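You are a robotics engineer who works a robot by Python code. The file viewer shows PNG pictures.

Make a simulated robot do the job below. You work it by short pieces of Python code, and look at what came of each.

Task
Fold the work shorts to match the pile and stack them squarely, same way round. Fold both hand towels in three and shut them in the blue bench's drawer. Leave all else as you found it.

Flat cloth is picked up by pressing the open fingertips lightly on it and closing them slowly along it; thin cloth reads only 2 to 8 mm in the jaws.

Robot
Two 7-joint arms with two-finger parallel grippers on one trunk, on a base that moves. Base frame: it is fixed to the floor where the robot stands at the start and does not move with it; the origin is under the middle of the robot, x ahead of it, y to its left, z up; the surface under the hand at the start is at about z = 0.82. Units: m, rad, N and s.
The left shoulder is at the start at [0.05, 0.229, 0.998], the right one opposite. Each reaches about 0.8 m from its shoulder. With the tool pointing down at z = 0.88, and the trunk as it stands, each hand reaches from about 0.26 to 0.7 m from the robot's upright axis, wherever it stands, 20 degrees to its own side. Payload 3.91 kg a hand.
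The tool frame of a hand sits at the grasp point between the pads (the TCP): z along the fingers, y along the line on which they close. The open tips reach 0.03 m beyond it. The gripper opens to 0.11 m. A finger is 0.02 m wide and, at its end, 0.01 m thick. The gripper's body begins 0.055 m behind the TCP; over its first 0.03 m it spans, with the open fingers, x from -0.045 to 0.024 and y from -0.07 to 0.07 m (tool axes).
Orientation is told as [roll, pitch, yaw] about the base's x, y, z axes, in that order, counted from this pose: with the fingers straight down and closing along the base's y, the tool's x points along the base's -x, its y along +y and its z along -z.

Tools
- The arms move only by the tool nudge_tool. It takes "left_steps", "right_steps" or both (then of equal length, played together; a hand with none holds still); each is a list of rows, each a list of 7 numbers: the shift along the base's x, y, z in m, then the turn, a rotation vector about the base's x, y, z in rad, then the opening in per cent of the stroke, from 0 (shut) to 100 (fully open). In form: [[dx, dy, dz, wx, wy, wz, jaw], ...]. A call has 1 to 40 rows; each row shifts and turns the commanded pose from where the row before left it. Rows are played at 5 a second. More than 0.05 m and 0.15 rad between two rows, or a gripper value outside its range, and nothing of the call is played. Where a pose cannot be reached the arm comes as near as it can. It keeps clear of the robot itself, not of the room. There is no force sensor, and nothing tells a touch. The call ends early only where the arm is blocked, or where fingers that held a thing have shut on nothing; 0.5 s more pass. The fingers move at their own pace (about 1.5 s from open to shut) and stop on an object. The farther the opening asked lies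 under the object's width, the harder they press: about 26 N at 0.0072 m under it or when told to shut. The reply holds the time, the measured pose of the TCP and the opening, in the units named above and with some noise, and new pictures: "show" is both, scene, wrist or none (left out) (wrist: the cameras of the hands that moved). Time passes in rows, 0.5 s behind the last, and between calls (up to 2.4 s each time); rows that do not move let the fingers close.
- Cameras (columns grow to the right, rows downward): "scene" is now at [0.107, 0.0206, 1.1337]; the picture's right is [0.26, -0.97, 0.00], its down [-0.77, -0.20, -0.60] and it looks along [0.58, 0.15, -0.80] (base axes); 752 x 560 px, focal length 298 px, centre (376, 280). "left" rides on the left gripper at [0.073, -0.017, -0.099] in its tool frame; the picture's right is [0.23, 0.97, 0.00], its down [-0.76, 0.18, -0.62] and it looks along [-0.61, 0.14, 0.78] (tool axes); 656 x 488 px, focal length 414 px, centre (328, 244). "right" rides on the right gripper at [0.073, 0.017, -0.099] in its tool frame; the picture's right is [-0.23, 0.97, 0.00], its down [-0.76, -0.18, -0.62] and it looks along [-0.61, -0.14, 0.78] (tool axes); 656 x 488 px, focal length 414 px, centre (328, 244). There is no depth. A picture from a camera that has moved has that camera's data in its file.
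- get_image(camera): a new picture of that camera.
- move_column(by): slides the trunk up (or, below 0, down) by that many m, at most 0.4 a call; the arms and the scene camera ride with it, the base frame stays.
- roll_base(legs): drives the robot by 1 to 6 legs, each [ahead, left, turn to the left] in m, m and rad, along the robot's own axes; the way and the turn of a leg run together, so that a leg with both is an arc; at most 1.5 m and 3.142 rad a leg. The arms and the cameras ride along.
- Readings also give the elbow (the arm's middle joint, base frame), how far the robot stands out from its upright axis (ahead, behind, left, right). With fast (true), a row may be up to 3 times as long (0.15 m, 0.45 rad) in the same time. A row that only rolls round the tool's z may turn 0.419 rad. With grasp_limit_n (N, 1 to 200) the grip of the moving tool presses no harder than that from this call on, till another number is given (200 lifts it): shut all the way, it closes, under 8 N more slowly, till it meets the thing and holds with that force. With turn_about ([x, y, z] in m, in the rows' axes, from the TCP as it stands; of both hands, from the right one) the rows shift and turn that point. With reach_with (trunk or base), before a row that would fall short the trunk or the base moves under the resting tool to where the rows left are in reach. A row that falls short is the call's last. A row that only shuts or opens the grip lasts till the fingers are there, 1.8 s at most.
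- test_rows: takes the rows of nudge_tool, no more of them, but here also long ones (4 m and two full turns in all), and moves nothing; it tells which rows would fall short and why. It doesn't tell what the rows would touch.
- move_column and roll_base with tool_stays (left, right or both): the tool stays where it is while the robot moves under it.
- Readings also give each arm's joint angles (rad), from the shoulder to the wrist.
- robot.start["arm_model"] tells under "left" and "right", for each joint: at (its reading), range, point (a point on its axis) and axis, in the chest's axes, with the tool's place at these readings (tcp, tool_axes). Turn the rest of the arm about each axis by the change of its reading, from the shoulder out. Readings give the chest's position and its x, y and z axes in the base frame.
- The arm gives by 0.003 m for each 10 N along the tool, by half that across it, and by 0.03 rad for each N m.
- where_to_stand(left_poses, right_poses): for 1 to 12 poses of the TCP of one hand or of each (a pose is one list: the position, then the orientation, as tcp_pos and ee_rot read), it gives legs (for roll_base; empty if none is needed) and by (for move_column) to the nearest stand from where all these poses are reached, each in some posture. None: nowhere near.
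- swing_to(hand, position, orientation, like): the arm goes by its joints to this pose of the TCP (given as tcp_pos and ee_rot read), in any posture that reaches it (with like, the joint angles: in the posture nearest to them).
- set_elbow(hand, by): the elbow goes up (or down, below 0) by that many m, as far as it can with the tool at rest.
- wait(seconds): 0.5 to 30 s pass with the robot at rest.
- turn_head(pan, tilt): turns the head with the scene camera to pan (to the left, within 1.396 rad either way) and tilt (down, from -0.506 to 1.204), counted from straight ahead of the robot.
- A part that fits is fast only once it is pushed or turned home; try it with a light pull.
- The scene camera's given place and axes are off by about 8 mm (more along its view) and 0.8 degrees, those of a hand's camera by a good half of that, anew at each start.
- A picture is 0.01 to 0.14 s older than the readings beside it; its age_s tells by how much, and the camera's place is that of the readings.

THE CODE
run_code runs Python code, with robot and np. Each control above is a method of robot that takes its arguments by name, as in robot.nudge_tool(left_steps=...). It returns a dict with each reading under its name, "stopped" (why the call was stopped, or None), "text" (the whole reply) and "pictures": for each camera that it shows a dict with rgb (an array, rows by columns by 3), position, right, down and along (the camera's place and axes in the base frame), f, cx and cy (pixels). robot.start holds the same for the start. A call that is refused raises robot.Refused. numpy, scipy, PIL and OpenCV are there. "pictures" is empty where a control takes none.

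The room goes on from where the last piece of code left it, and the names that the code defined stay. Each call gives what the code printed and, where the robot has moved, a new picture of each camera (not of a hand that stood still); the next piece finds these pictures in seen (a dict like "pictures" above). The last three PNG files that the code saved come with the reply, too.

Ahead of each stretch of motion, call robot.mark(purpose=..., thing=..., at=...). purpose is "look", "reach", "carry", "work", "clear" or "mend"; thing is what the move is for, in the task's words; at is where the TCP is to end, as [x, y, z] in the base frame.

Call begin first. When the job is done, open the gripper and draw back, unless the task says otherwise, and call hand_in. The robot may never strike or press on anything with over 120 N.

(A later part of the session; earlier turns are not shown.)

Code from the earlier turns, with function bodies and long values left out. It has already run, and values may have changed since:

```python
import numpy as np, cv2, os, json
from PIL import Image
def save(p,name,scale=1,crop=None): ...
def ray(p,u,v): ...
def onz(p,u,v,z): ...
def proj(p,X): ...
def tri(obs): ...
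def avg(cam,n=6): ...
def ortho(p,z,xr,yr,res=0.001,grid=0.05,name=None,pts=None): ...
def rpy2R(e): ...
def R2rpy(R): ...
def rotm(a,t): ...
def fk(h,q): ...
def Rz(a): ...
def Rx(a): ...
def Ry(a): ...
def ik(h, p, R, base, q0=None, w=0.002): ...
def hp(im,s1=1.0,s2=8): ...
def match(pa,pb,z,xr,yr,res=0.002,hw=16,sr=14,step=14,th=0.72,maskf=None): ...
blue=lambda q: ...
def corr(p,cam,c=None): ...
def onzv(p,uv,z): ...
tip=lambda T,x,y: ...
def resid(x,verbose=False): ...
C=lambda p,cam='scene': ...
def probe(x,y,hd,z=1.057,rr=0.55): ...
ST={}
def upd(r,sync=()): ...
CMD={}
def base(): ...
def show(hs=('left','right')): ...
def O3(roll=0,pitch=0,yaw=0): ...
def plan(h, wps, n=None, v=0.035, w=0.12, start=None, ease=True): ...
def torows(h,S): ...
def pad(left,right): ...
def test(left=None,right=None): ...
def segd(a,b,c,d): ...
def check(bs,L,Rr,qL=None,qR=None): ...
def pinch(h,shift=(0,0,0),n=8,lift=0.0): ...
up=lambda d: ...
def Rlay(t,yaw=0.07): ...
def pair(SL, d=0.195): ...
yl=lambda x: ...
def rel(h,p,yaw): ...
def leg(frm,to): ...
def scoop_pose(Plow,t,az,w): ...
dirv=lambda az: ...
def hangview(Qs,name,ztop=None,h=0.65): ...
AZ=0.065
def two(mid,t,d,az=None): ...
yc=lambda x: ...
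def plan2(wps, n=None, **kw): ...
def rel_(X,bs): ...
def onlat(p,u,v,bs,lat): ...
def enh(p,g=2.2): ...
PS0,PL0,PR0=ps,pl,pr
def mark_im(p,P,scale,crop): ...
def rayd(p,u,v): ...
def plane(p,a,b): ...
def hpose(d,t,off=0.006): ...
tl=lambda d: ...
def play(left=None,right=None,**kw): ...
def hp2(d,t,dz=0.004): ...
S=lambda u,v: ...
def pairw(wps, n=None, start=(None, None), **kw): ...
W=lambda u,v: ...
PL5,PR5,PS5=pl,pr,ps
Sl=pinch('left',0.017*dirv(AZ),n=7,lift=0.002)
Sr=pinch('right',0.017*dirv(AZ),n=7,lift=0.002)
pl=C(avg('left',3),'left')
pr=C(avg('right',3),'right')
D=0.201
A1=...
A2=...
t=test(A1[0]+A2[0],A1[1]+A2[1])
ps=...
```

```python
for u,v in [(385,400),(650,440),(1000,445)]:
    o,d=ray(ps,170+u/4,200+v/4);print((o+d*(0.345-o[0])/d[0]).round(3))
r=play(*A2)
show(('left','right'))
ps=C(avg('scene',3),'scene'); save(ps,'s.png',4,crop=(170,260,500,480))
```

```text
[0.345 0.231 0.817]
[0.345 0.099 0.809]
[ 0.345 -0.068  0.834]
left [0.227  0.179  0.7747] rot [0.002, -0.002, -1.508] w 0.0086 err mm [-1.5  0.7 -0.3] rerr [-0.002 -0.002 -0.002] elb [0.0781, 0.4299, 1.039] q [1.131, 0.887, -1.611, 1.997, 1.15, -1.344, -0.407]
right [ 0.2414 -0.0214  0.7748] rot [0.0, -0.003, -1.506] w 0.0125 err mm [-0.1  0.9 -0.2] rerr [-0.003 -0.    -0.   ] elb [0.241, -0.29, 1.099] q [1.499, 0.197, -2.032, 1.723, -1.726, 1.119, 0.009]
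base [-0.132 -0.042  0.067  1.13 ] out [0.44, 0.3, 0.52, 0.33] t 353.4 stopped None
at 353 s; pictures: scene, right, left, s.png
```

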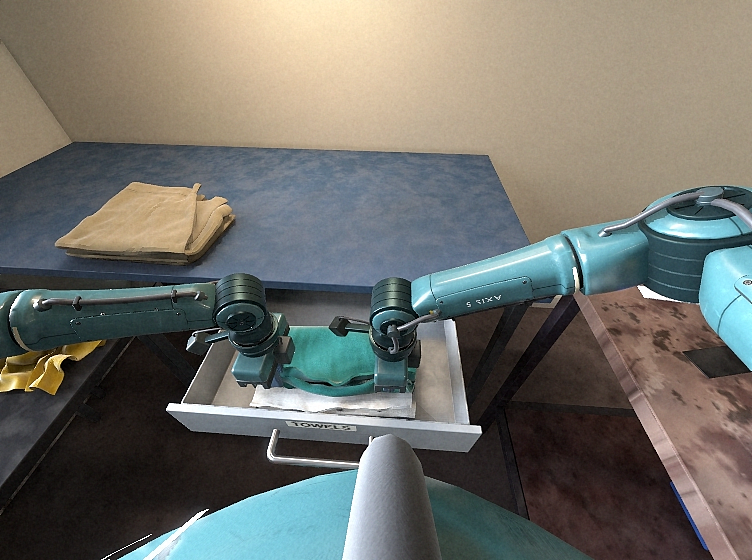

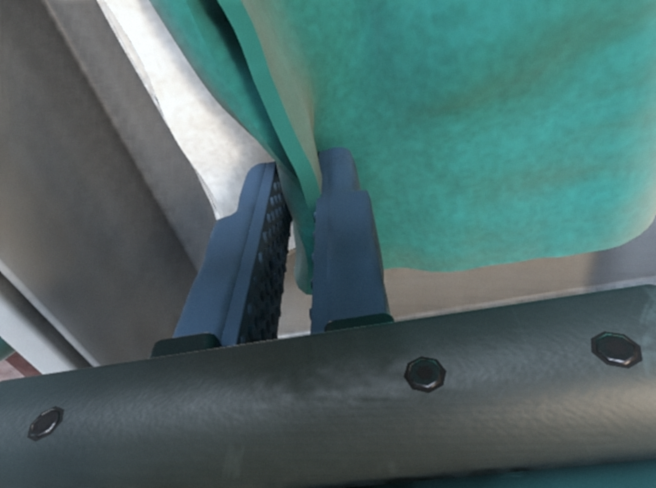

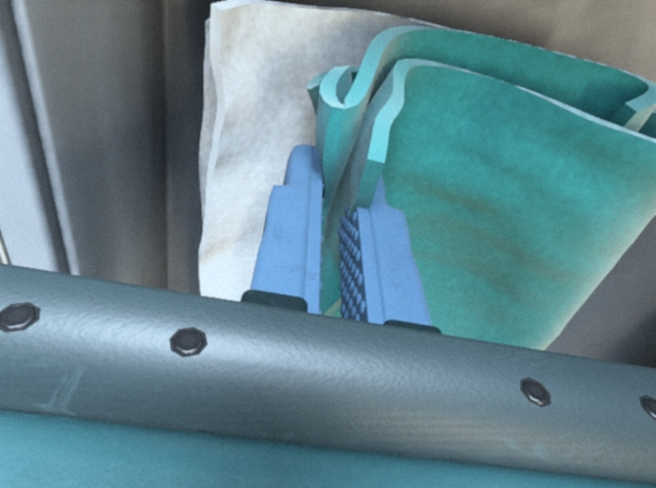

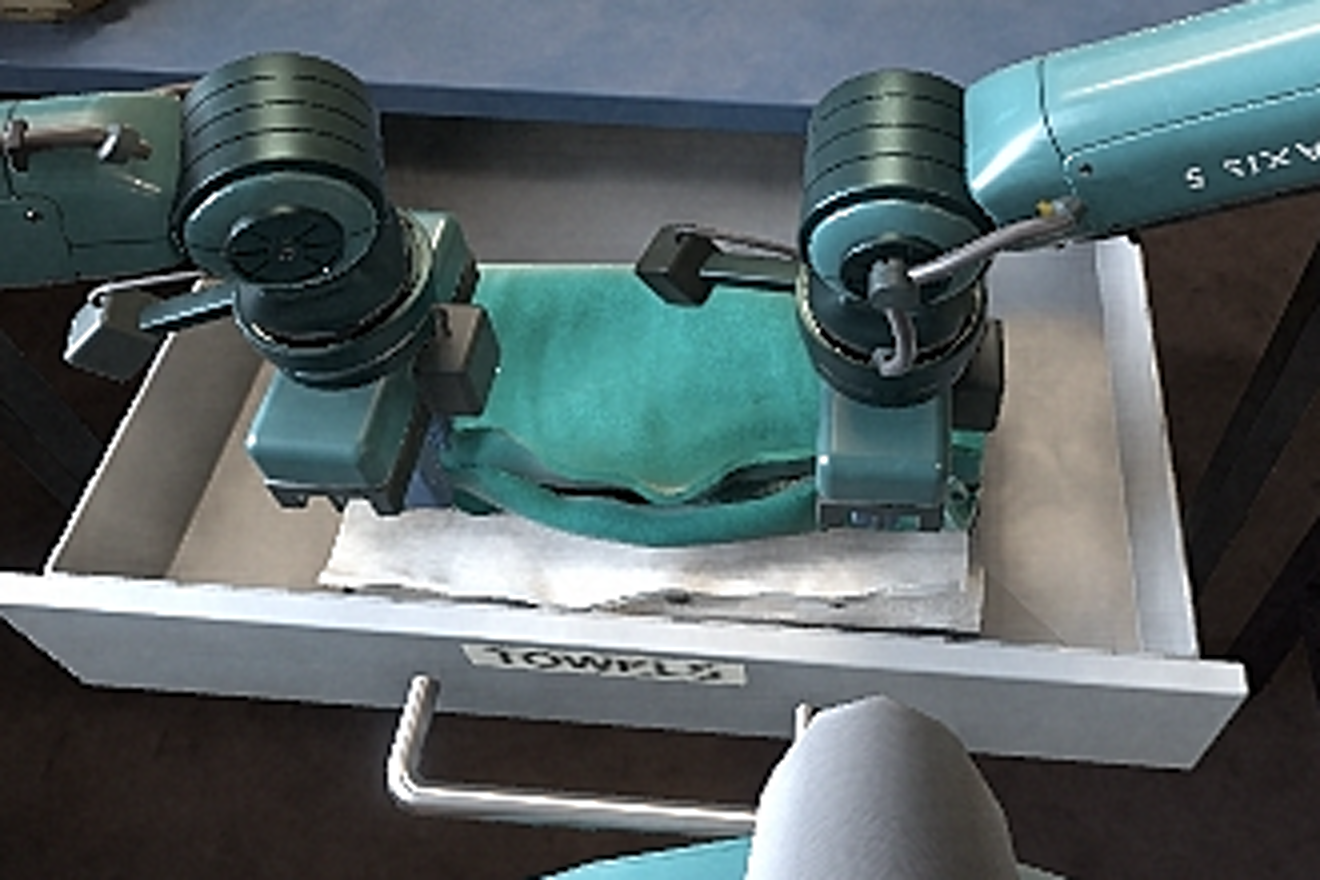

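```python
robot.mark(purpose='clear',thing='folded teal hand towel',at=[0.25,-0.03,0.90])
A3=pairw([(0.218,0.077,0.776,0.0,D,48)],n=4,ease=False)
r=play(*A3)
show(('left','right'))
ps=C(avg('scene',3),'scene'); save(ps,'s.png',4,crop=(170,260,500,480))
```

```text
left [0.2102 0.1775 0.7753] rot [0.005, -0.002, -1.508] w 0.0525 err mm [-1.3  0.2 -0.7] rerr [-0.002 -0.005 -0.002] elb [0.0711, 0.4351, 1.0393] q [1.115, 0.911, -1.618, 2.059, 1.121, -1.349, -0.365]
right [ 0.2243 -0.0226  0.7756] rot [0.002, -0.004, -1.508] w 0.0525 err mm [-0.2  0.7 -0.4] rerr [-0.004 -0.002 -0.002] elb [0.2409, -0.2909, 1.1] q [1.501, 0.201, -2.037, 1.784, -1.756, 1.122, 0.073]
base [-0.132 -0.041  0.067  1.13 ] out [0.42, 0.3, 0.52, 0.34] t 354.6 stopped None
at 355 s; pictures: scene, right, left, s.png
```

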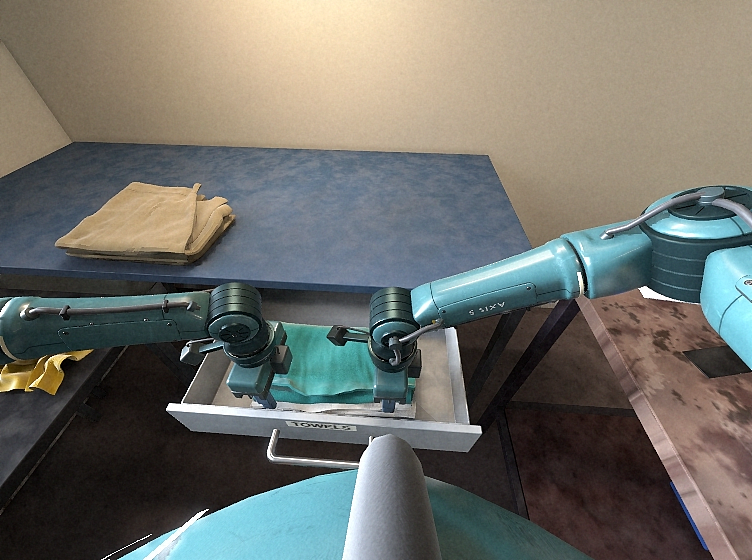

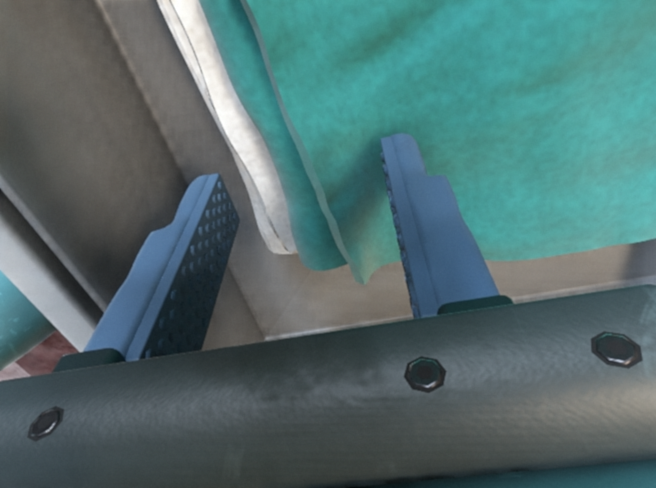

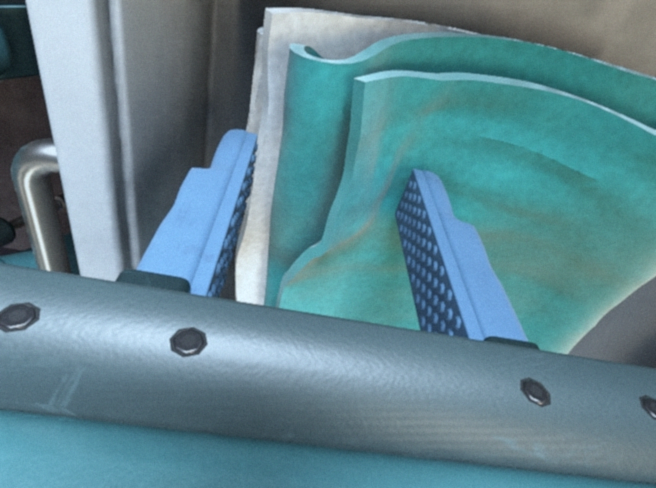

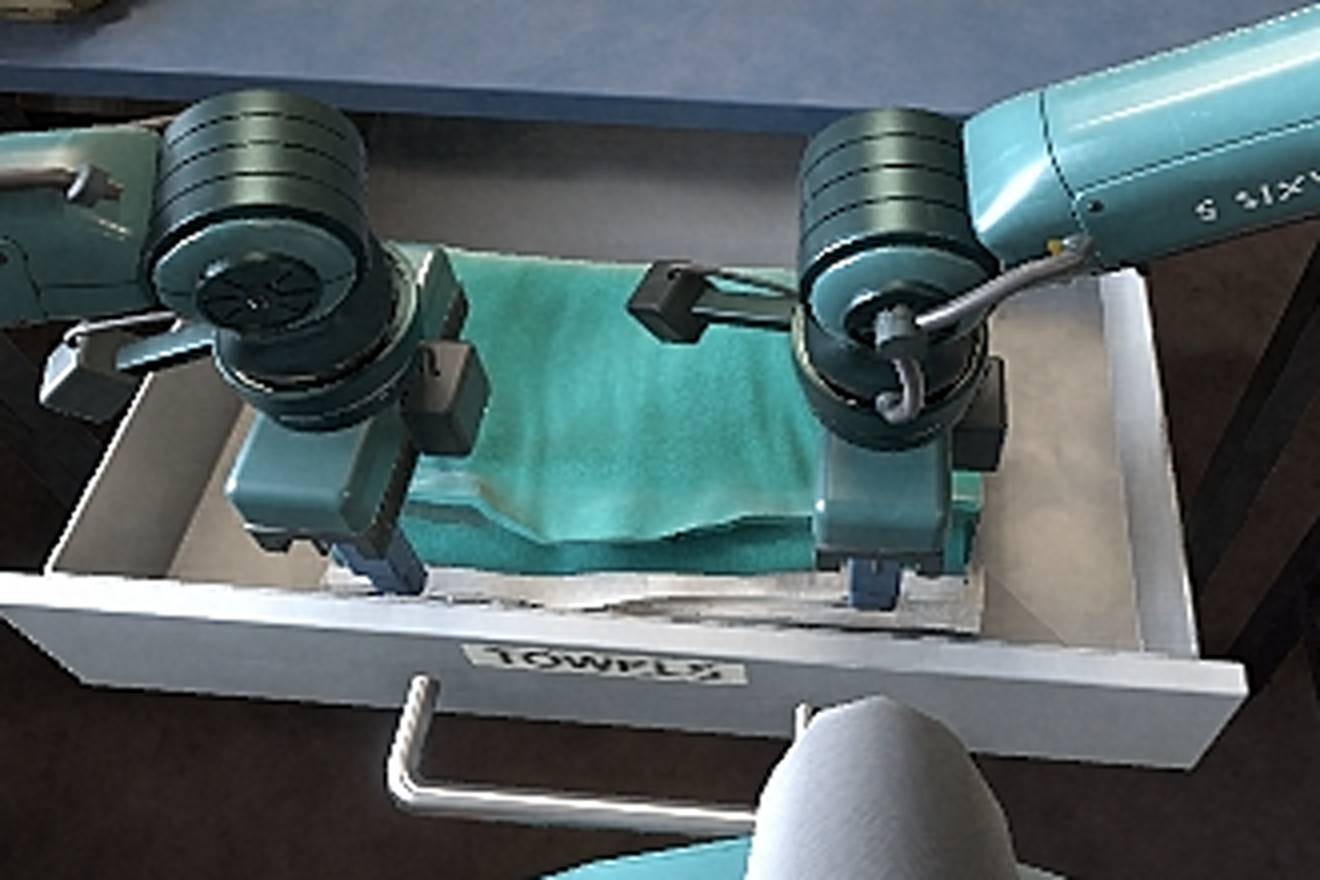

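```python
Sl=plan('left',[((0.212,0.1775,0.82),Rlay(0,AZ),46),((0.19,0.17,0.865),Rlay(-0.08,AZ),36)],n=8)
Sr=plan('right',[((0.226,-0.0235,0.82),Rlay(0,AZ),48),((0.23,-0.07,0.885),Rlay(0,AZ),60),((0.235,-0.19,0.93),Rlay(0,AZ),80)],n=8)
t=test(Sl,Sr)
if 'every row' in t['text']:
    r=play(Sl,Sr)
    show(('left','right'))
    pl=C(avg('left',3),'left'); pr=C(avg('right',3),'right'); ps=C(avg('scene',4),'scene')
    save(ps,'s.png',4,crop=(170,260,500,480)); save(pl,'l.png',2)
```

```text
TEST 8 every row is in reach
left [0.1884 0.1705 0.8652] rot [-0.078, -0.002, -1.508] w 0.0398 err mm [-1.6  0.5  0.2] rerr [-0.002 -0.002 -0.002] elb [0.075, 0.443, 1.073] q [1.278, 0.949, -1.515, 2.208, 1.4, -1.548, -0.318]
right [ 0.2345 -0.189   0.9296] rot [0.003, 0.0, -1.505] w 0.0884 err mm [-0.5  1.  -0.4] rerr [ 0.    -0.003  0.001] elb [0.158, -0.4722, 1.1891] q [1.881, 0.845, -1.953, 2.204, -1.494, 1.332, -0.26]
base [-0.132 -0.041  0.067  1.129] out [0.42, 0.3, 0.53, 0.52] t 356.7 stopped None
at 357 s; pictures: scene, right, left, s.png, l.png
```

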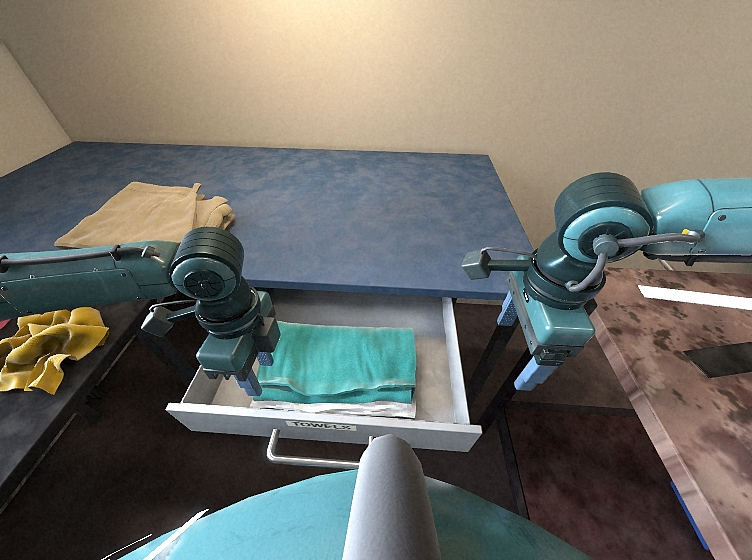

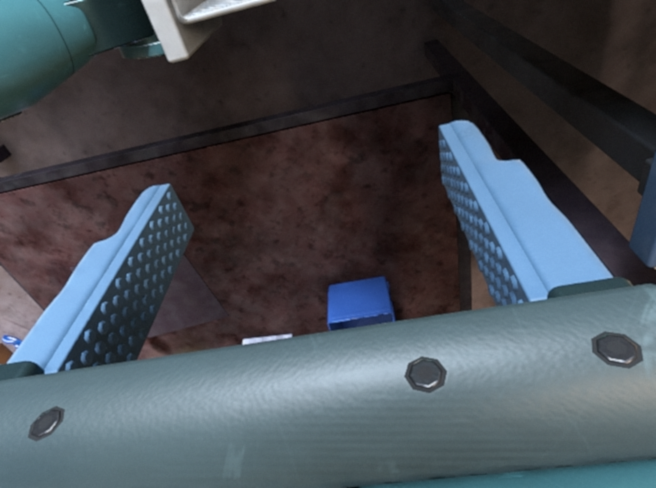

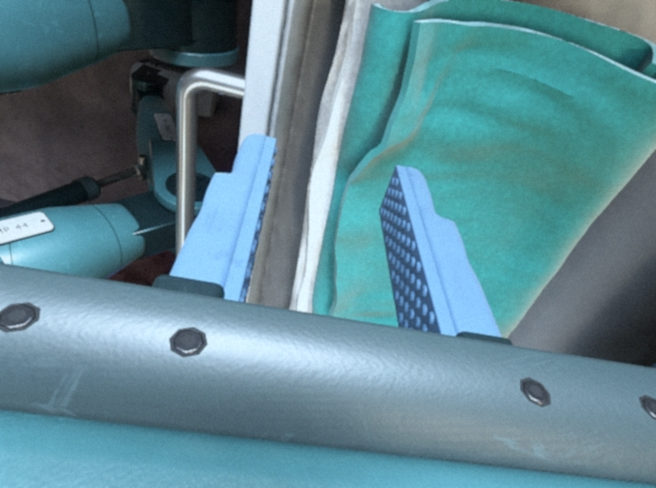

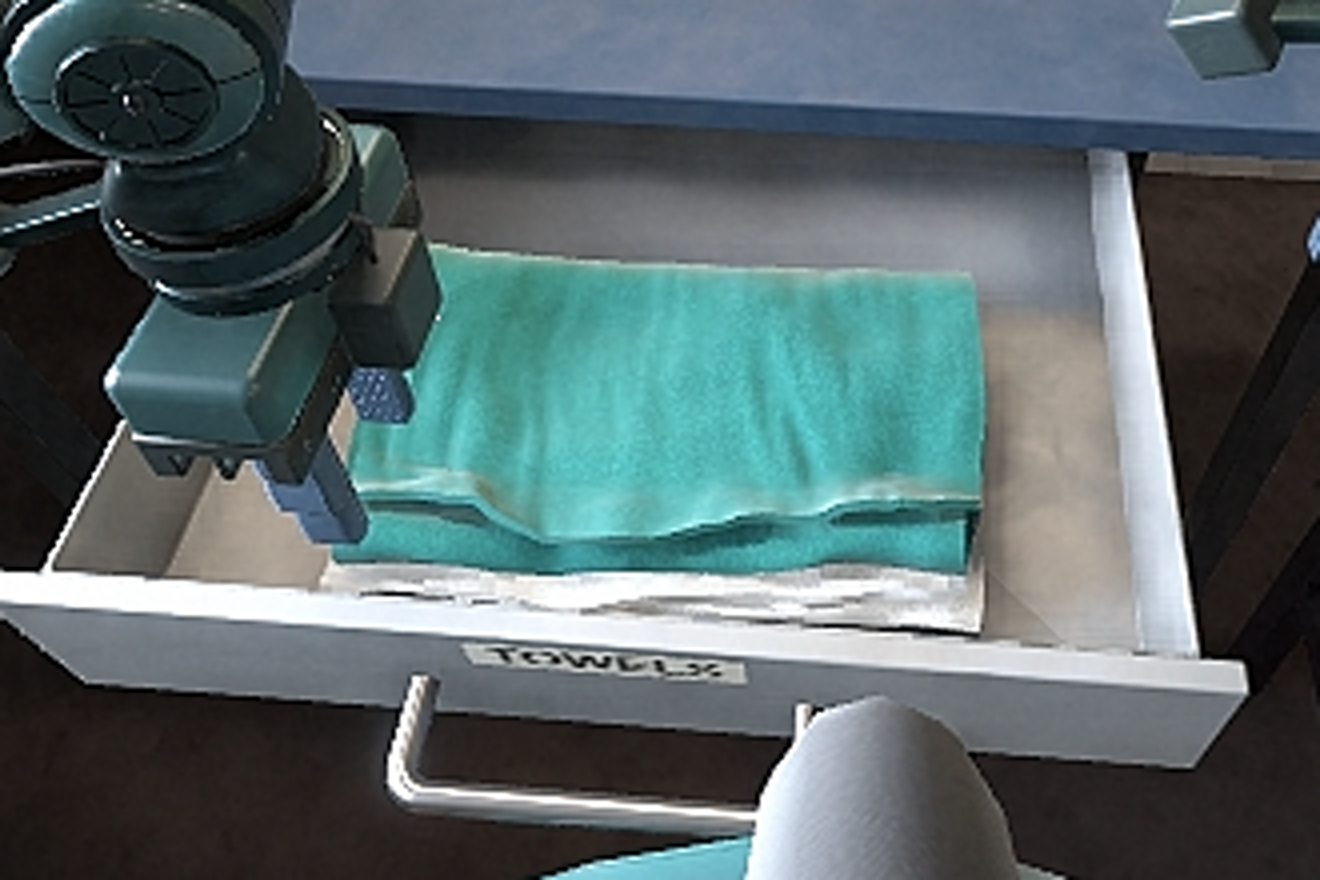

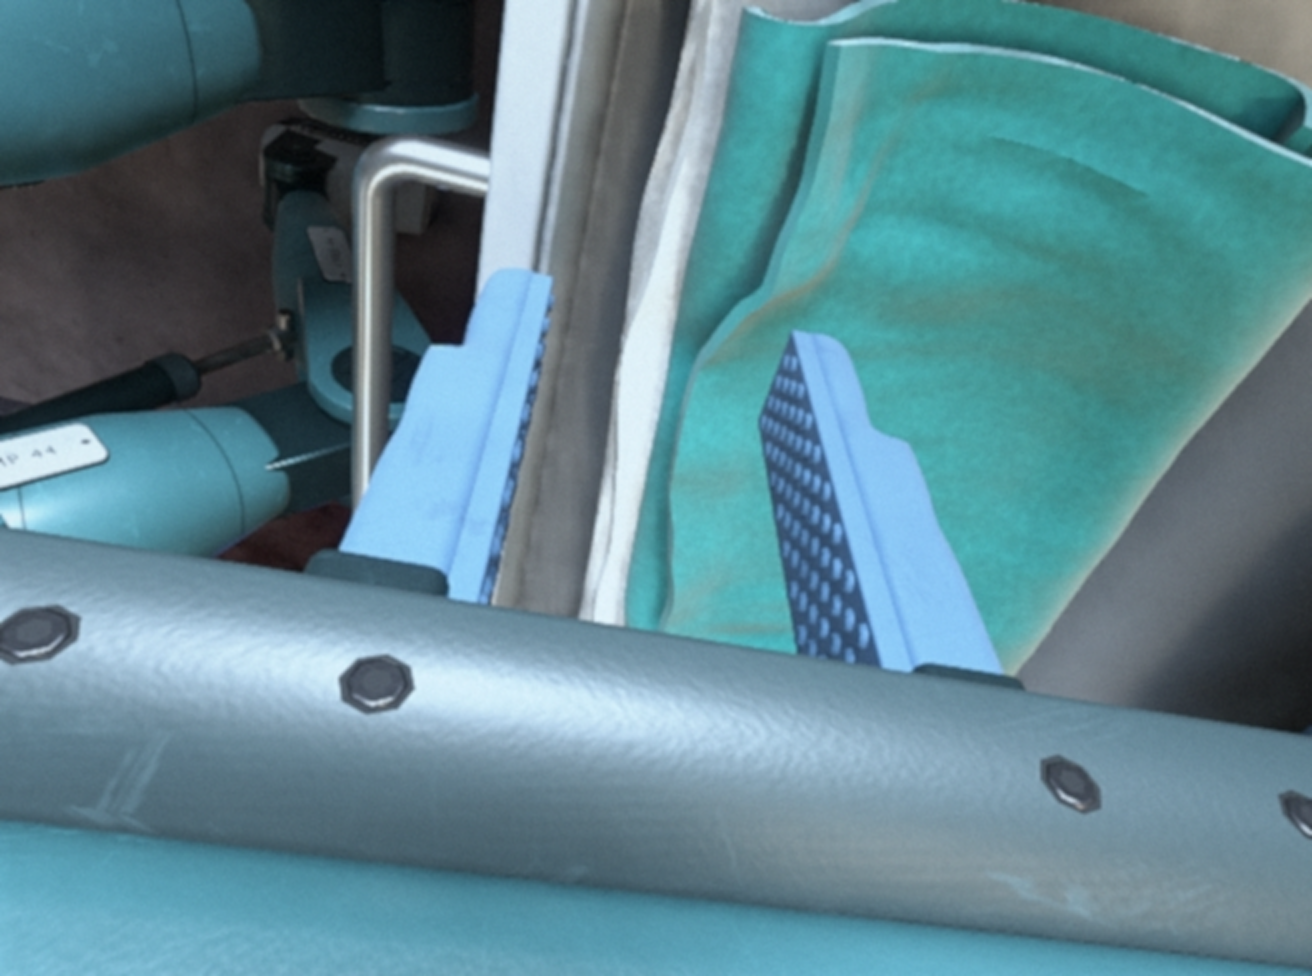

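```python
V=lambda u,v:(170+u/4-.375,260+v/4-.375)
print('hem kink',tri([(pl,762/2,290/2),(ps,*V(472,503))]))
print('hem low',tri([(pl,695/2,365/2),(ps,*V(540,540))]))
for z in (0.74,0.755): print(z,[onz(ps,*V(u,v),z).round(3)[:2] for u,v in [(435,246),(700,265),(972,273),(965,572),(335,560)]])
print('L far fold',[onz(pl,u/2,v/2,0.745).round(3)[:2] for u,v in [(1310,280),(1180,450),(1020,670)]])
a=plane(pl,(372/2,220/2),(370/2,450/2)); b=plane(ps,V(430,797),V(750,822))
for y in (0.14,0.095,0.05):
    A=np.array([[n[0],n[2]] for n,d in (a,b)]);print(y,np.linalg.solve(A,[d-n[1]*y for n,d in (a,b)]).round(4), 'x at z=.738:',round((a[1]-a[0][1]*y-a[0][2]*0.738)/a[0][0],4))
print('corner',tri([(pl,375/2,165/2),(ps,*V(404,792))]))
ortho(ps,0.745,(0.1,0.45),(-0.22,0.38),0.0006,0.05,'o.png')
```

```text
hem kink (array([0.21239575, 0.15373269, 0.75369223]), [array([-2.5, -2.1]), array([ 0.5, -0.9])])
hem low (array([0.20421992, 0.12142284, 0.74422656]), [array([-2.4, -2. ]), array([ 0.5, -1. ])])
0.74 [array([0.354, 0.229]), array([0.361, 0.084]), array([ 0.376, -0.061]), array([ 0.216, -0.066]), array([0.183, 0.21 ])]
0.755 [array([0.343, 0.221]), array([0.351, 0.08 ]), array([ 0.365, -0.06 ]), array([ 0.209, -0.065]), array([0.177, 0.203])]
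L far fold [array([0.35 , 0.199]), array([0.354, 0.142]), array([0.365, 0.038])]
0.14 [0.1024 0.7277] x at z=.738: 0.1059
0.095 [0.1057 0.7268] x at z=.738: 0.1095
0.05 [0.109  0.7259] x at z=.738: 0.1131
corner (array([0.10314733, 0.14587137, 0.73417607]), [array([-3. , -3.1]), array([ 1.1, -1.1])])
at 357 s; pictures: o.png
```

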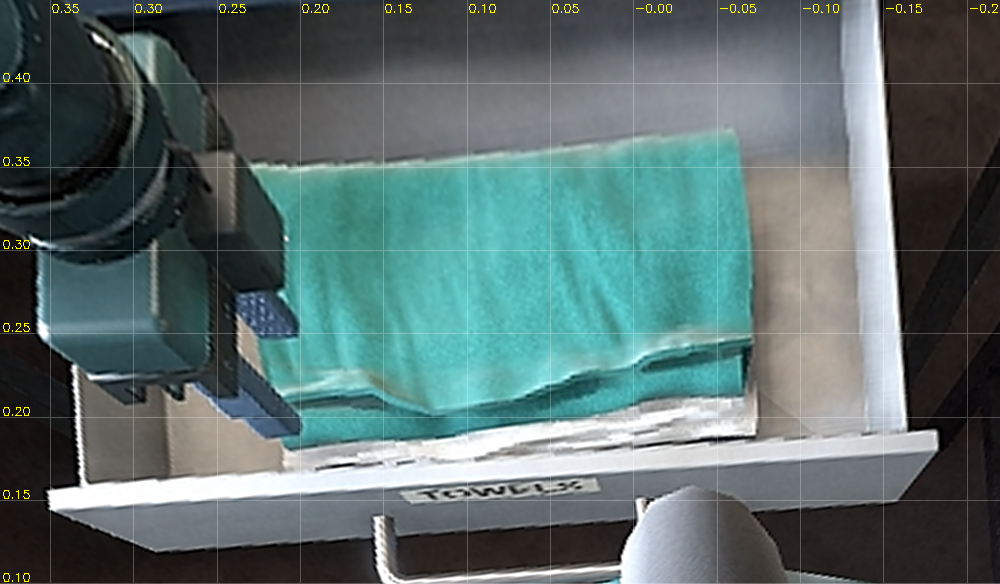

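```python
robot.mark(purpose='reach',thing="blue bench's drawer handle",at=[0.104,0.095,0.745])
B0=np.array([0.1055,0.095,0.739])
def hl(d,t,dz=0.0,j=0,off=0.006):
    Rm=Rlay(t,AZ);return (B0+d*dirv(AZ)-off*Rm[:,2]+up(dz),Rm,j)
H1=plan('left',[((0.135,0.125,0.853),Rlay(-0.15,AZ),32),((0.108,0.098,0.822),Rlay(-0.12,AZ),30),((0.1045,0.095,0.785),Rlay(0.02,AZ),29)],n=7)
H2=plan('left',[hl(0,0.12,0,28)],start=H1[-1],n=3)
H3=plan('left',[hl(0.06,0.22),hl(0.15,0.48),hl(0.22,0.68),hl(0.262,0.75)],start=H2[-1],n=16)
t=test(H1+H2+H3,None)
if 'every row' in t['text']:
    r=play(H1,None)
    show(('left',))
    pl2=C(avg('left',3),'left')
    Image.fromarray(mark_im(pl2,[B0,B0+[0.003,-0.045,0],B0+[-0.003,0.045,0]],2,(0,0,656,488))).save('b.png')
```

```text
TEST 26 every row is in reach
left [0.1031 0.0952 0.7847] rot [0.023, -0.002, -1.504] w 0.0338 err mm [-1.4  0.2 -0.3] rerr [-0.002 -0.003  0.002] elb [0.1019, 0.3939, 1.0071] q [1.059, 0.723, -1.745, 2.367, 0.911, -1.504, 0.131]
base [-0.132 -0.041  0.067  1.13 ] out [0.42, 0.3, 0.48, 0.52] t 358.5 stopped None
at 358 s; pictures: scene, left, b.png
```

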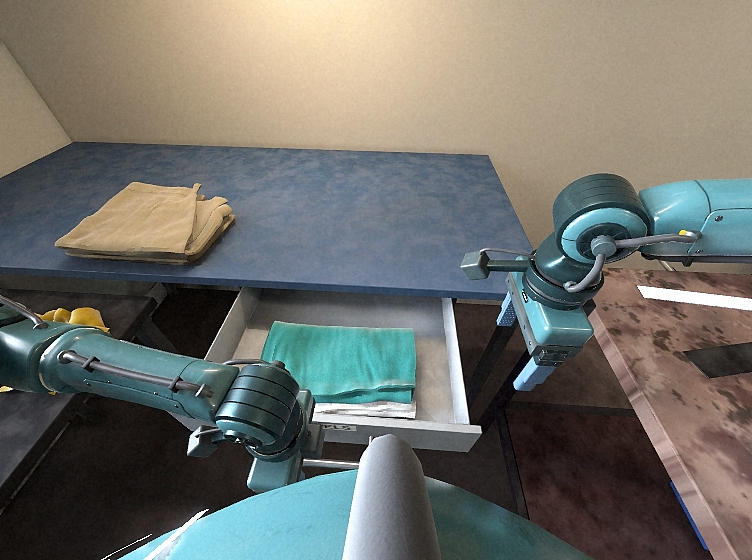

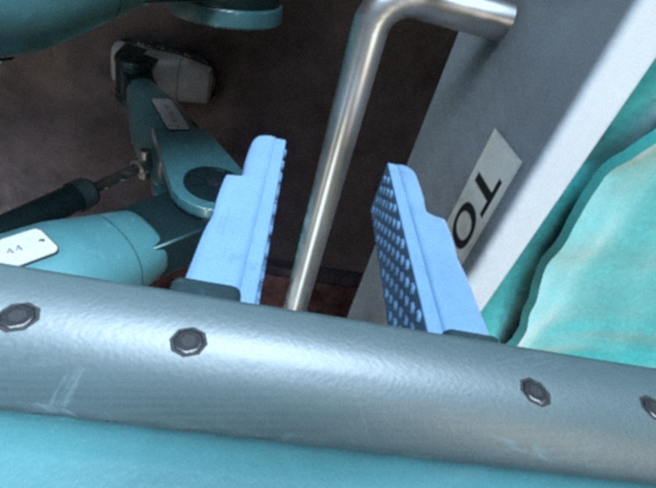

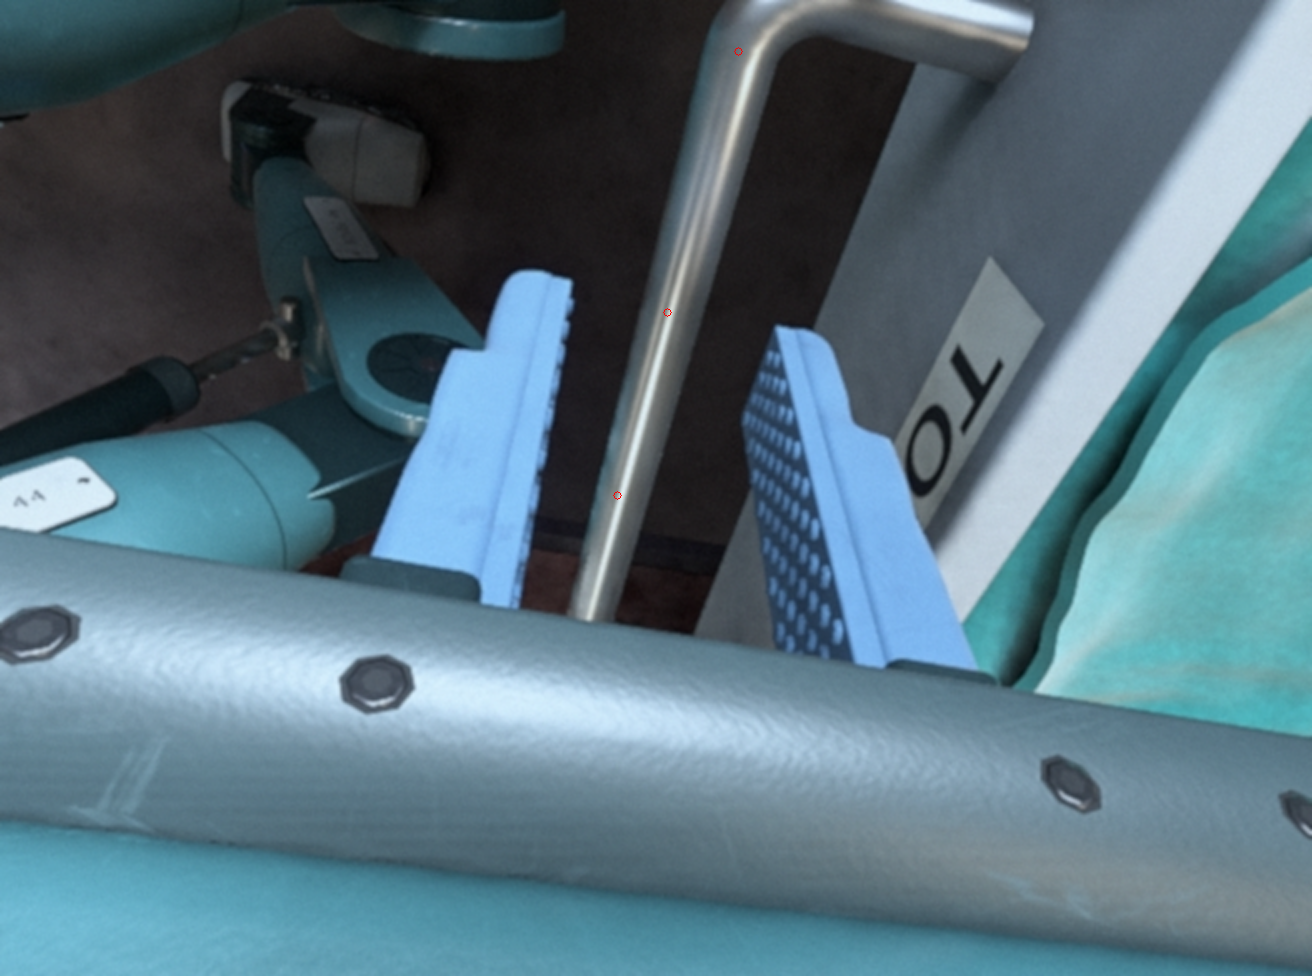

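```python
H2=plan('left',[hl(0,0.12,0,26)],n=3); H2+=[[H2[-1][0]+np.array([0.001,0,0]),H2[-1][1],0]]
r=play(H2,None)
show(('left',))
upd(r,('left',)); 
dd=CMD['left'][0]-hl(0,0.12)[0]; print('offset',dd)
robot.mark(purpose='work',thing="blue bench's drawer, push shut",at=[0.366,0.112,0.739])
tl=lambda d: float(np.interp(d,[0,0.06,0.15,0.225,0.3],[0.12,0.22,0.48,0.72,0.72]))
ds=[0.004,0.012,0.025,0.042,0.061,0.081,0.101,0.121,0.141,0.161,0.18,0.197,0.212,0.225,0.235,0.243,0.249,0.254]
H3=[]
for d in ds:
    p_,R_,_=hl(d,tl(d),-0.004*(tl(d)-0.12)/0.6); H3.append([p_+dd,R_,0])
t=test(H3,None)
if 'every row' in t['text'] and 0.009<ST['left_width']<0.015:
    r=play(H3,None)
    show(('left',))
    ps=C(avg('scene',3),'scene'); save(ps,'s.png',4,crop=(170,240,500,420))
```

```text
left [0.1064 0.095  0.7446] rot [0.129, -0.004, -1.499] w 0.012 err mm [ 0.6  0.  -0.4] rerr [-0.003 -0.009  0.007] elb [0.092, 0.39, 0.9859] q [0.972, 0.705, -1.829, 2.309, 0.661, -1.459, 0.171]
base [-0.132 -0.041  0.067  1.13 ] out [0.42, 0.3, 0.48, 0.52] t 360.0 stopped None
offset [ 1.61675643e-03  4.66548918e-05 -3.56851815e-04]
TEST 18 every row is in reach
left [0.3492 0.1104 0.7399] rot [0.702, 0.002, -1.501] w 0.0122 err mm [-7.4 -0.9  0.7] rerr [0.001 0.018 0.005] elb [0.1259, 0.3609, 0.9981] q [1.075, 0.588, -1.773, 1.773, 0.284, -1.15, 0.056]
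base [-0.133 -0.042  0.067  1.13 ] out [0.52, 0.3, 0.45, 0.52] t 363.9 stopped None
at 364 s; pictures: scene, left, s.png
```

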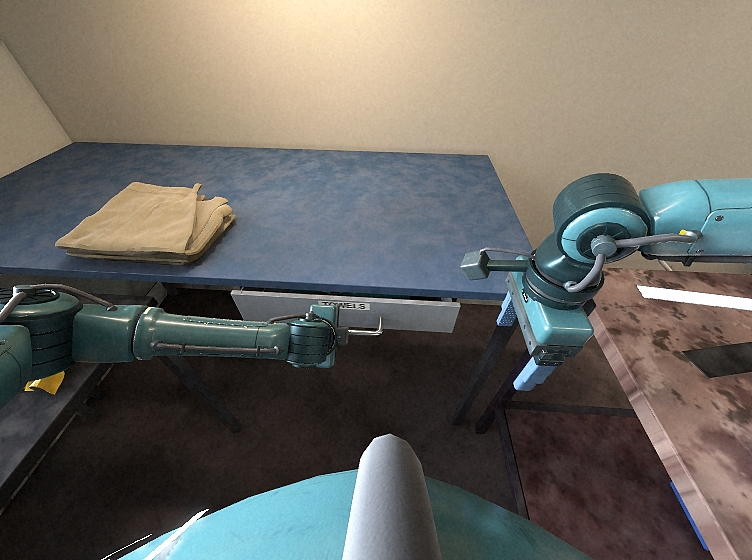

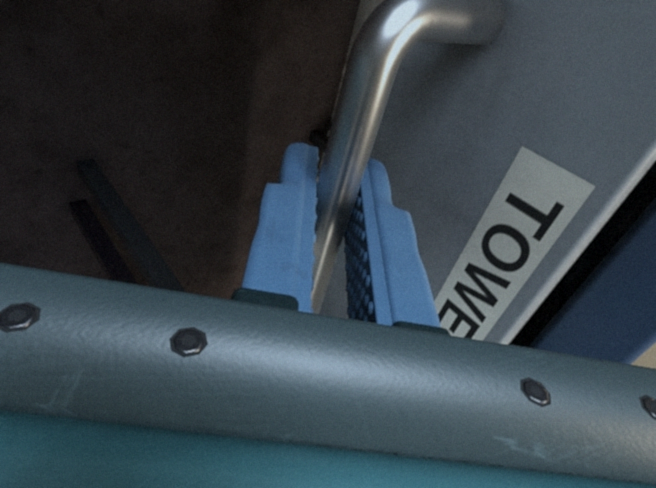

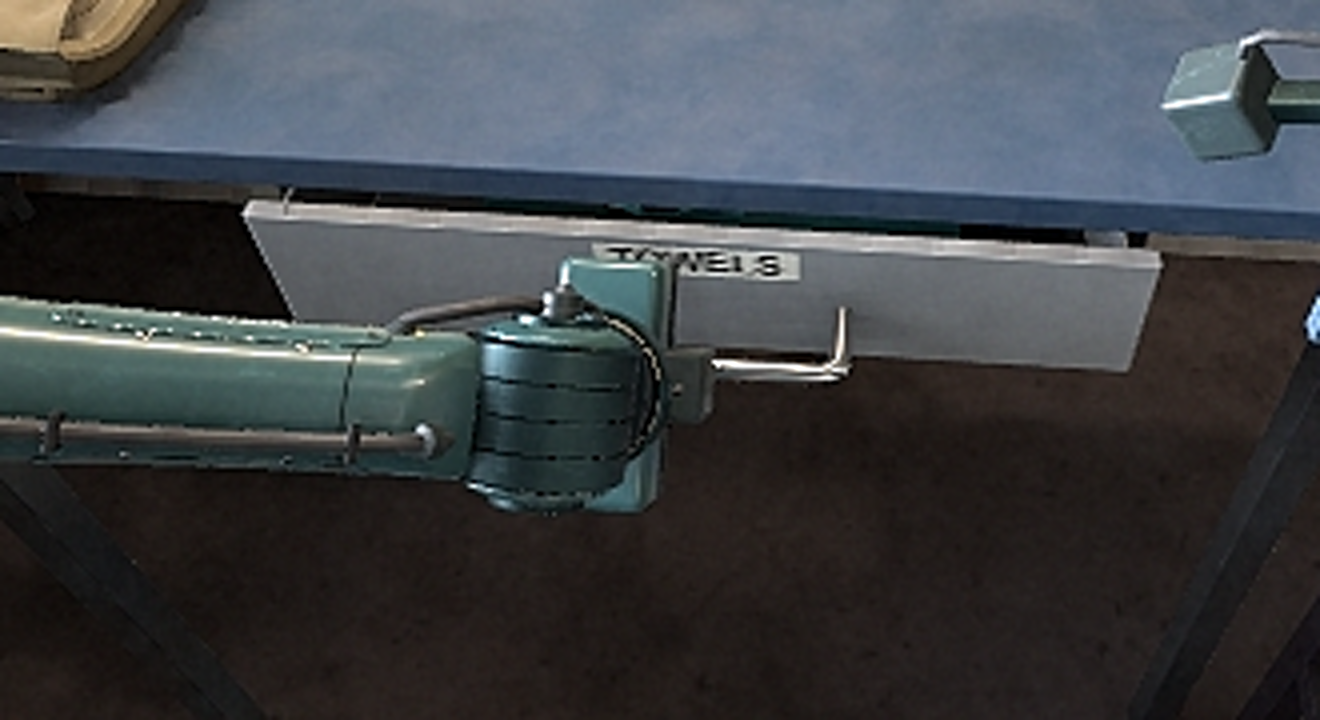

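```python
U=lambda u,v:(170+u/4-.375,240+v/4-.375)
now=[onz(ps,*U(u,v),0.793) for u,v in [(243,214),(1160,268)]]
opn=[onz(PS5,u,v,0.793) for u,v in [(165.5,411.5),(481.5,433.5)]]
print(now,opn,[(a-b)@dirv(AZ) for a,b in zip(now,opn)])
# bottom corners, against the picture taken while the drawer was still shut
print('now',onz(ps,*U(1127,370),0.69),'shut',onz(PS0,300+1143/4-.375,350+264/4-.375,0.69))
print('post now',onz(ps,*U(843,310),0.738),'shut',onz(PS0,300+807/4-.375,350+203/4-.375,0.738))
print(r['text'])
```

```text
[array([0.3743708 , 0.33112296, 0.793     ]), array([ 0.40453627, -0.15145343,  0.793     ])] [array([0.12775117, 0.3118471 , 0.793     ]), array([ 0.16213308, -0.16887555,  0.793     ])] [np.float64(0.24735087593142024), np.float64(0.2430229337287301)]
now [ 0.41399581 -0.15378846  0.69      ] shut [ 0.4320055  -0.15779689  0.69      ]
post now [0.3974591 0.0108331 0.738    ] shut [0.4185933  0.01170377 0.738     ]
t: 363.9
left_tcp_pos: [0.3492, 0.1104, 0.7399]
left_ee_rot: [0.702, 0.002, -1.501]
left_width: 0.0122
left_joint angles: [1.075, 0.588, -1.773, 1.773, 0.284, -1.15, 0.056]
left_elbow: [0.1259, 0.3609, 0.9981]
right_tcp_pos: [0.2339, -0.189, 0.9301]
right_ee_rot: [0.003, -0.002, -1.506]
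right_width: 0.0884
right_joint angles: [1.88, 0.843, -1.955, 2.203, -1.496, 1.332, -0.258]
right_elbow: [0.159, -0.4711, 1.1892]
left joints allow a turn about the tool's z of: [3.665, -4.189]
trunk travel left (down, up): [-0.35, 0.153]
robot x, y, heading: [-0.1309, -0.0441, 0.067]
stands out: [0.52, 0.3, 0.45, 0.52]
chest position: [-0.1332, -0.0415, 1.1297]
chest axes: [[0.9978, 0.0656, 0.0012], [-0.0656, 0.9978, 0.0], [-0.0012, -0.0001, 1.0]]
head pan, tilt: [0.051, 0.801]
at 364 s; pictures: none, as the robot has not moved
```

```python
p_,R_,_=CMD['left']
r=play([[p_+dirv(AZ)*d,R_,0] for d in (0.003,0.0065,0.010)],None)
show(('left',))
if np.linalg.norm(np.array(ST['left_tcp_pos'])-CMD['left'][0])<0.0095:
    p_,R_,_=CMD['left']
    r=play([[p_+dirv(AZ)*d,R_,0] for d in (0.003,0.006,0.0085,0.0105)],None)
    show(('left',))
ps=C(avg('scene',3),'scene'); save(ps,'s.png',4,crop=(170,240,500,420))
```

```text
left [0.359  0.1114 0.7402] rot [0.702, 0.002, -1.501] w 0.0122 err mm [-7.6 -0.5  1. ] rerr [0.001 0.018 0.005] elb [0.129, 0.3581, 0.9989] q [1.08, 0.578, -1.766, 1.738, 0.3, -1.129, 0.038]
base [-0.133 -0.042  0.067  1.13 ] out [0.53, 0.3, 0.45, 0.52] t 364.8 stopped None
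left [0.3686 0.1117 0.7401] rot [0.702, 0.002, -1.501] w 0.0122 err mm [-8.5 -0.9  0.9] rerr [0.001 0.018 0.005] elb [0.134, 0.3549, 1.0031] q [1.107, 0.562, -1.782, 1.703, 0.325, -1.105, 0.037]
base [-0.134 -0.042  0.067  1.129] out [0.54, 0.3, 0.44, 0.52] t 365.9 stopped None
at 366 s; pictures: scene, left, s.png
```

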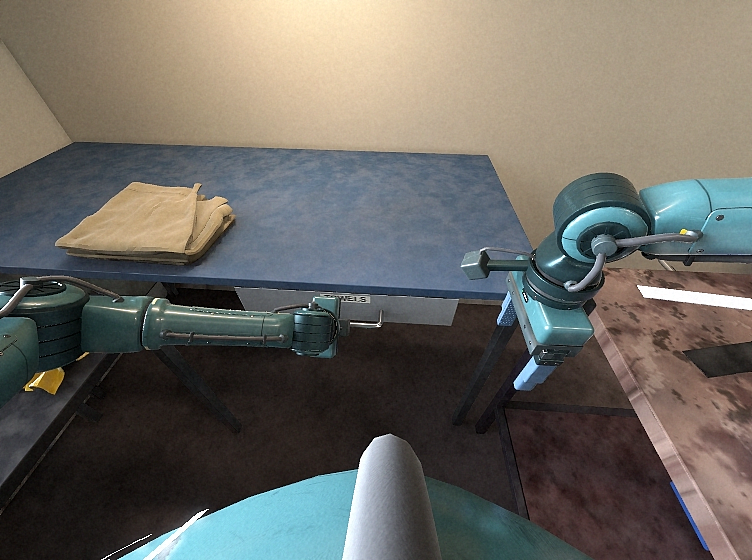

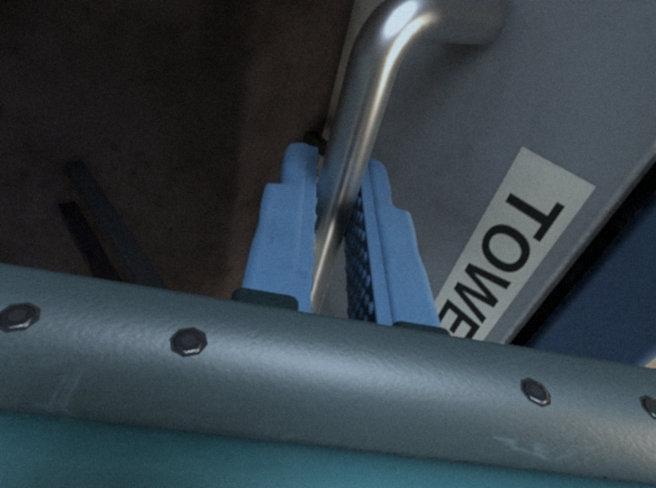

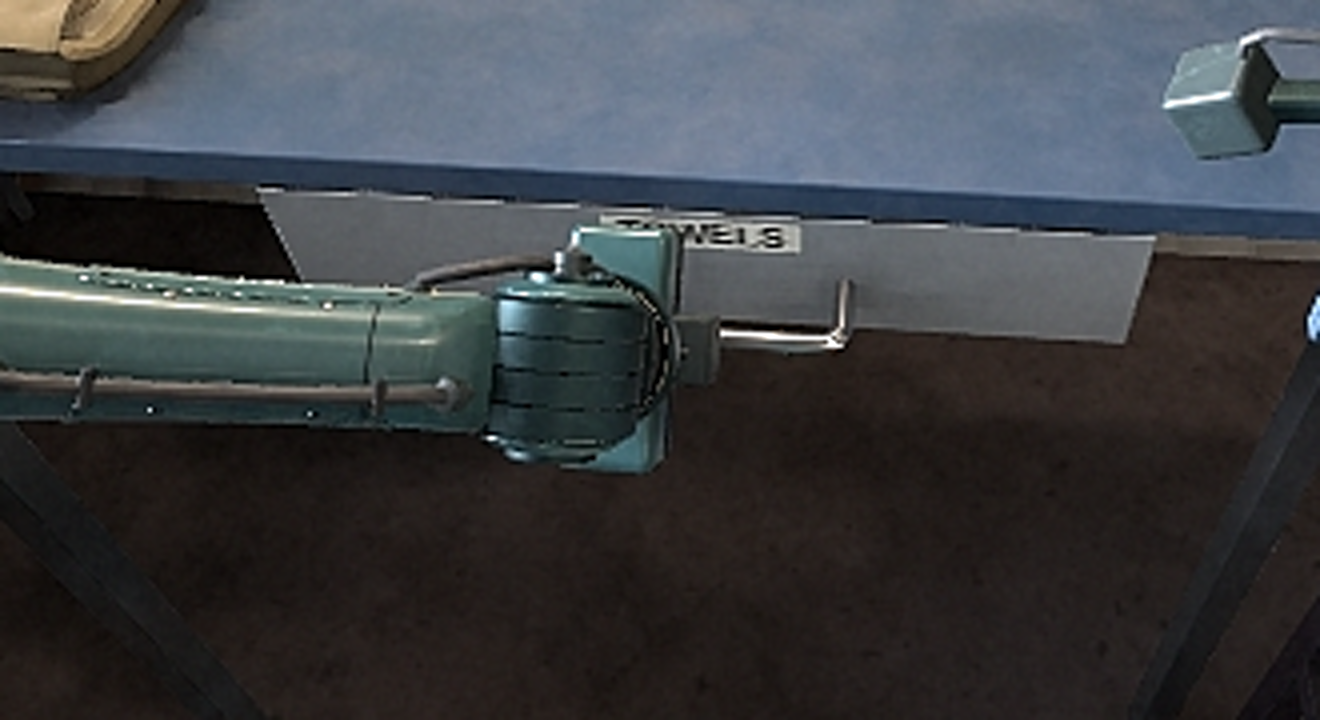

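```python
print('now',onz(ps,*U(1125,343),0.69),'shut',onz(PS0,300+1143/4-.375,350+264/4-.375,0.69))
p_,R_,_=CMD['left']
r=play([[p_+dirv(AZ)*d,R_,0] for d in (0.002,0.0035)],None)
show(('left',))
```

```text
now [ 0.43289599 -0.1532255   0.69      ] shut [ 0.4320055  -0.15779689  0.69      ]
left [0.3703 0.1115 0.7381] rot [0.696, 0.002, -1.501] w 0.0122 err mm [-10.3  -1.3  -1.1] rerr [0.    0.024 0.005] elb [0.135, 0.354, 1.003] q [1.107, 0.559, -1.782, 1.693, 0.333, -1.096, 0.031]
base [-0.134 -0.041  0.067  1.129] out [0.54, 0.3, 0.44, 0.52] t 366.6 stopped None
at 367 s; pictures: scene
```

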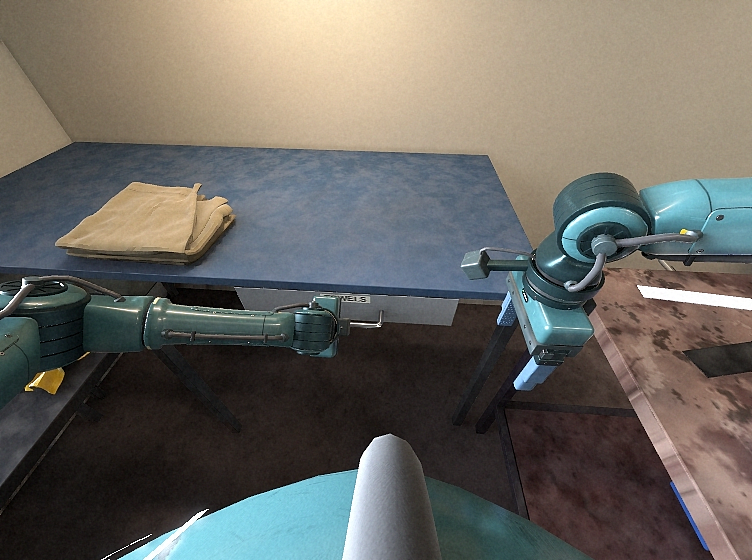

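```python
robot.mark(purpose='clear',thing="blue bench's drawer handle",at=[0.21,0.21,0.93])
p_,R_,_=CMD['left']
q_=p_-0.005*dirv(AZ)
Sa=[[q_,R_,25]]*2
Sb=plan('left',[(q_-0.045*R_[:,2],R_,27),((0.27,0.15,0.85),Rlay(0.35,AZ),65),((0.22,0.21,0.93),Rlay(0.03,AZ),100)],start=Sa[-1],n=12)
Sr=[[CMD['right'][0],CMD['right'][1],j] for j in [80]*8+list(np.linspace(84,100,6))]
t=test(Sa+Sb,Sr)
if 'every row' in t['text']:
    r=play(Sa+Sb,Sr)
    show(('left','right'))
    ps=C(avg('scene',5),'scene'); save(ps,'s.png',2)
    print('drawer corner now',onz(ps,*U(1125,343),0.69))
```

```text
TEST 14 every row is in reach
left [0.2183 0.2099 0.9304] rot [0.021, -0.002, -1.515] w 0.11 err mm [-1.7 -0.1  0.4] rerr [-0.003  0.009 -0.009] elb [0.0512, 0.463, 1.1181] q [1.494, 1.068, -1.518, 2.201, 1.515, -1.571, -0.45]
right [ 0.2347 -0.1889  0.9297] rot [0.002, 0.0, -1.506] w 0.11 err mm [-0.3  1.1 -0.3] rerr [ 0.    -0.002 -0.   ] elb [0.1581, -0.4711, 1.1889] q [1.88, 0.843, -1.955, 2.203, -1.494, 1.332, -0.258]
base [-0.132 -0.041  0.067  1.13 ] out [0.44, 0.3, 0.55, 0.52] t 369.8 stopped None
drawer corner now [ 0.43323004 -0.15320748  0.69      ]
at 370 s; pictures: scene, right, left, s.png
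```

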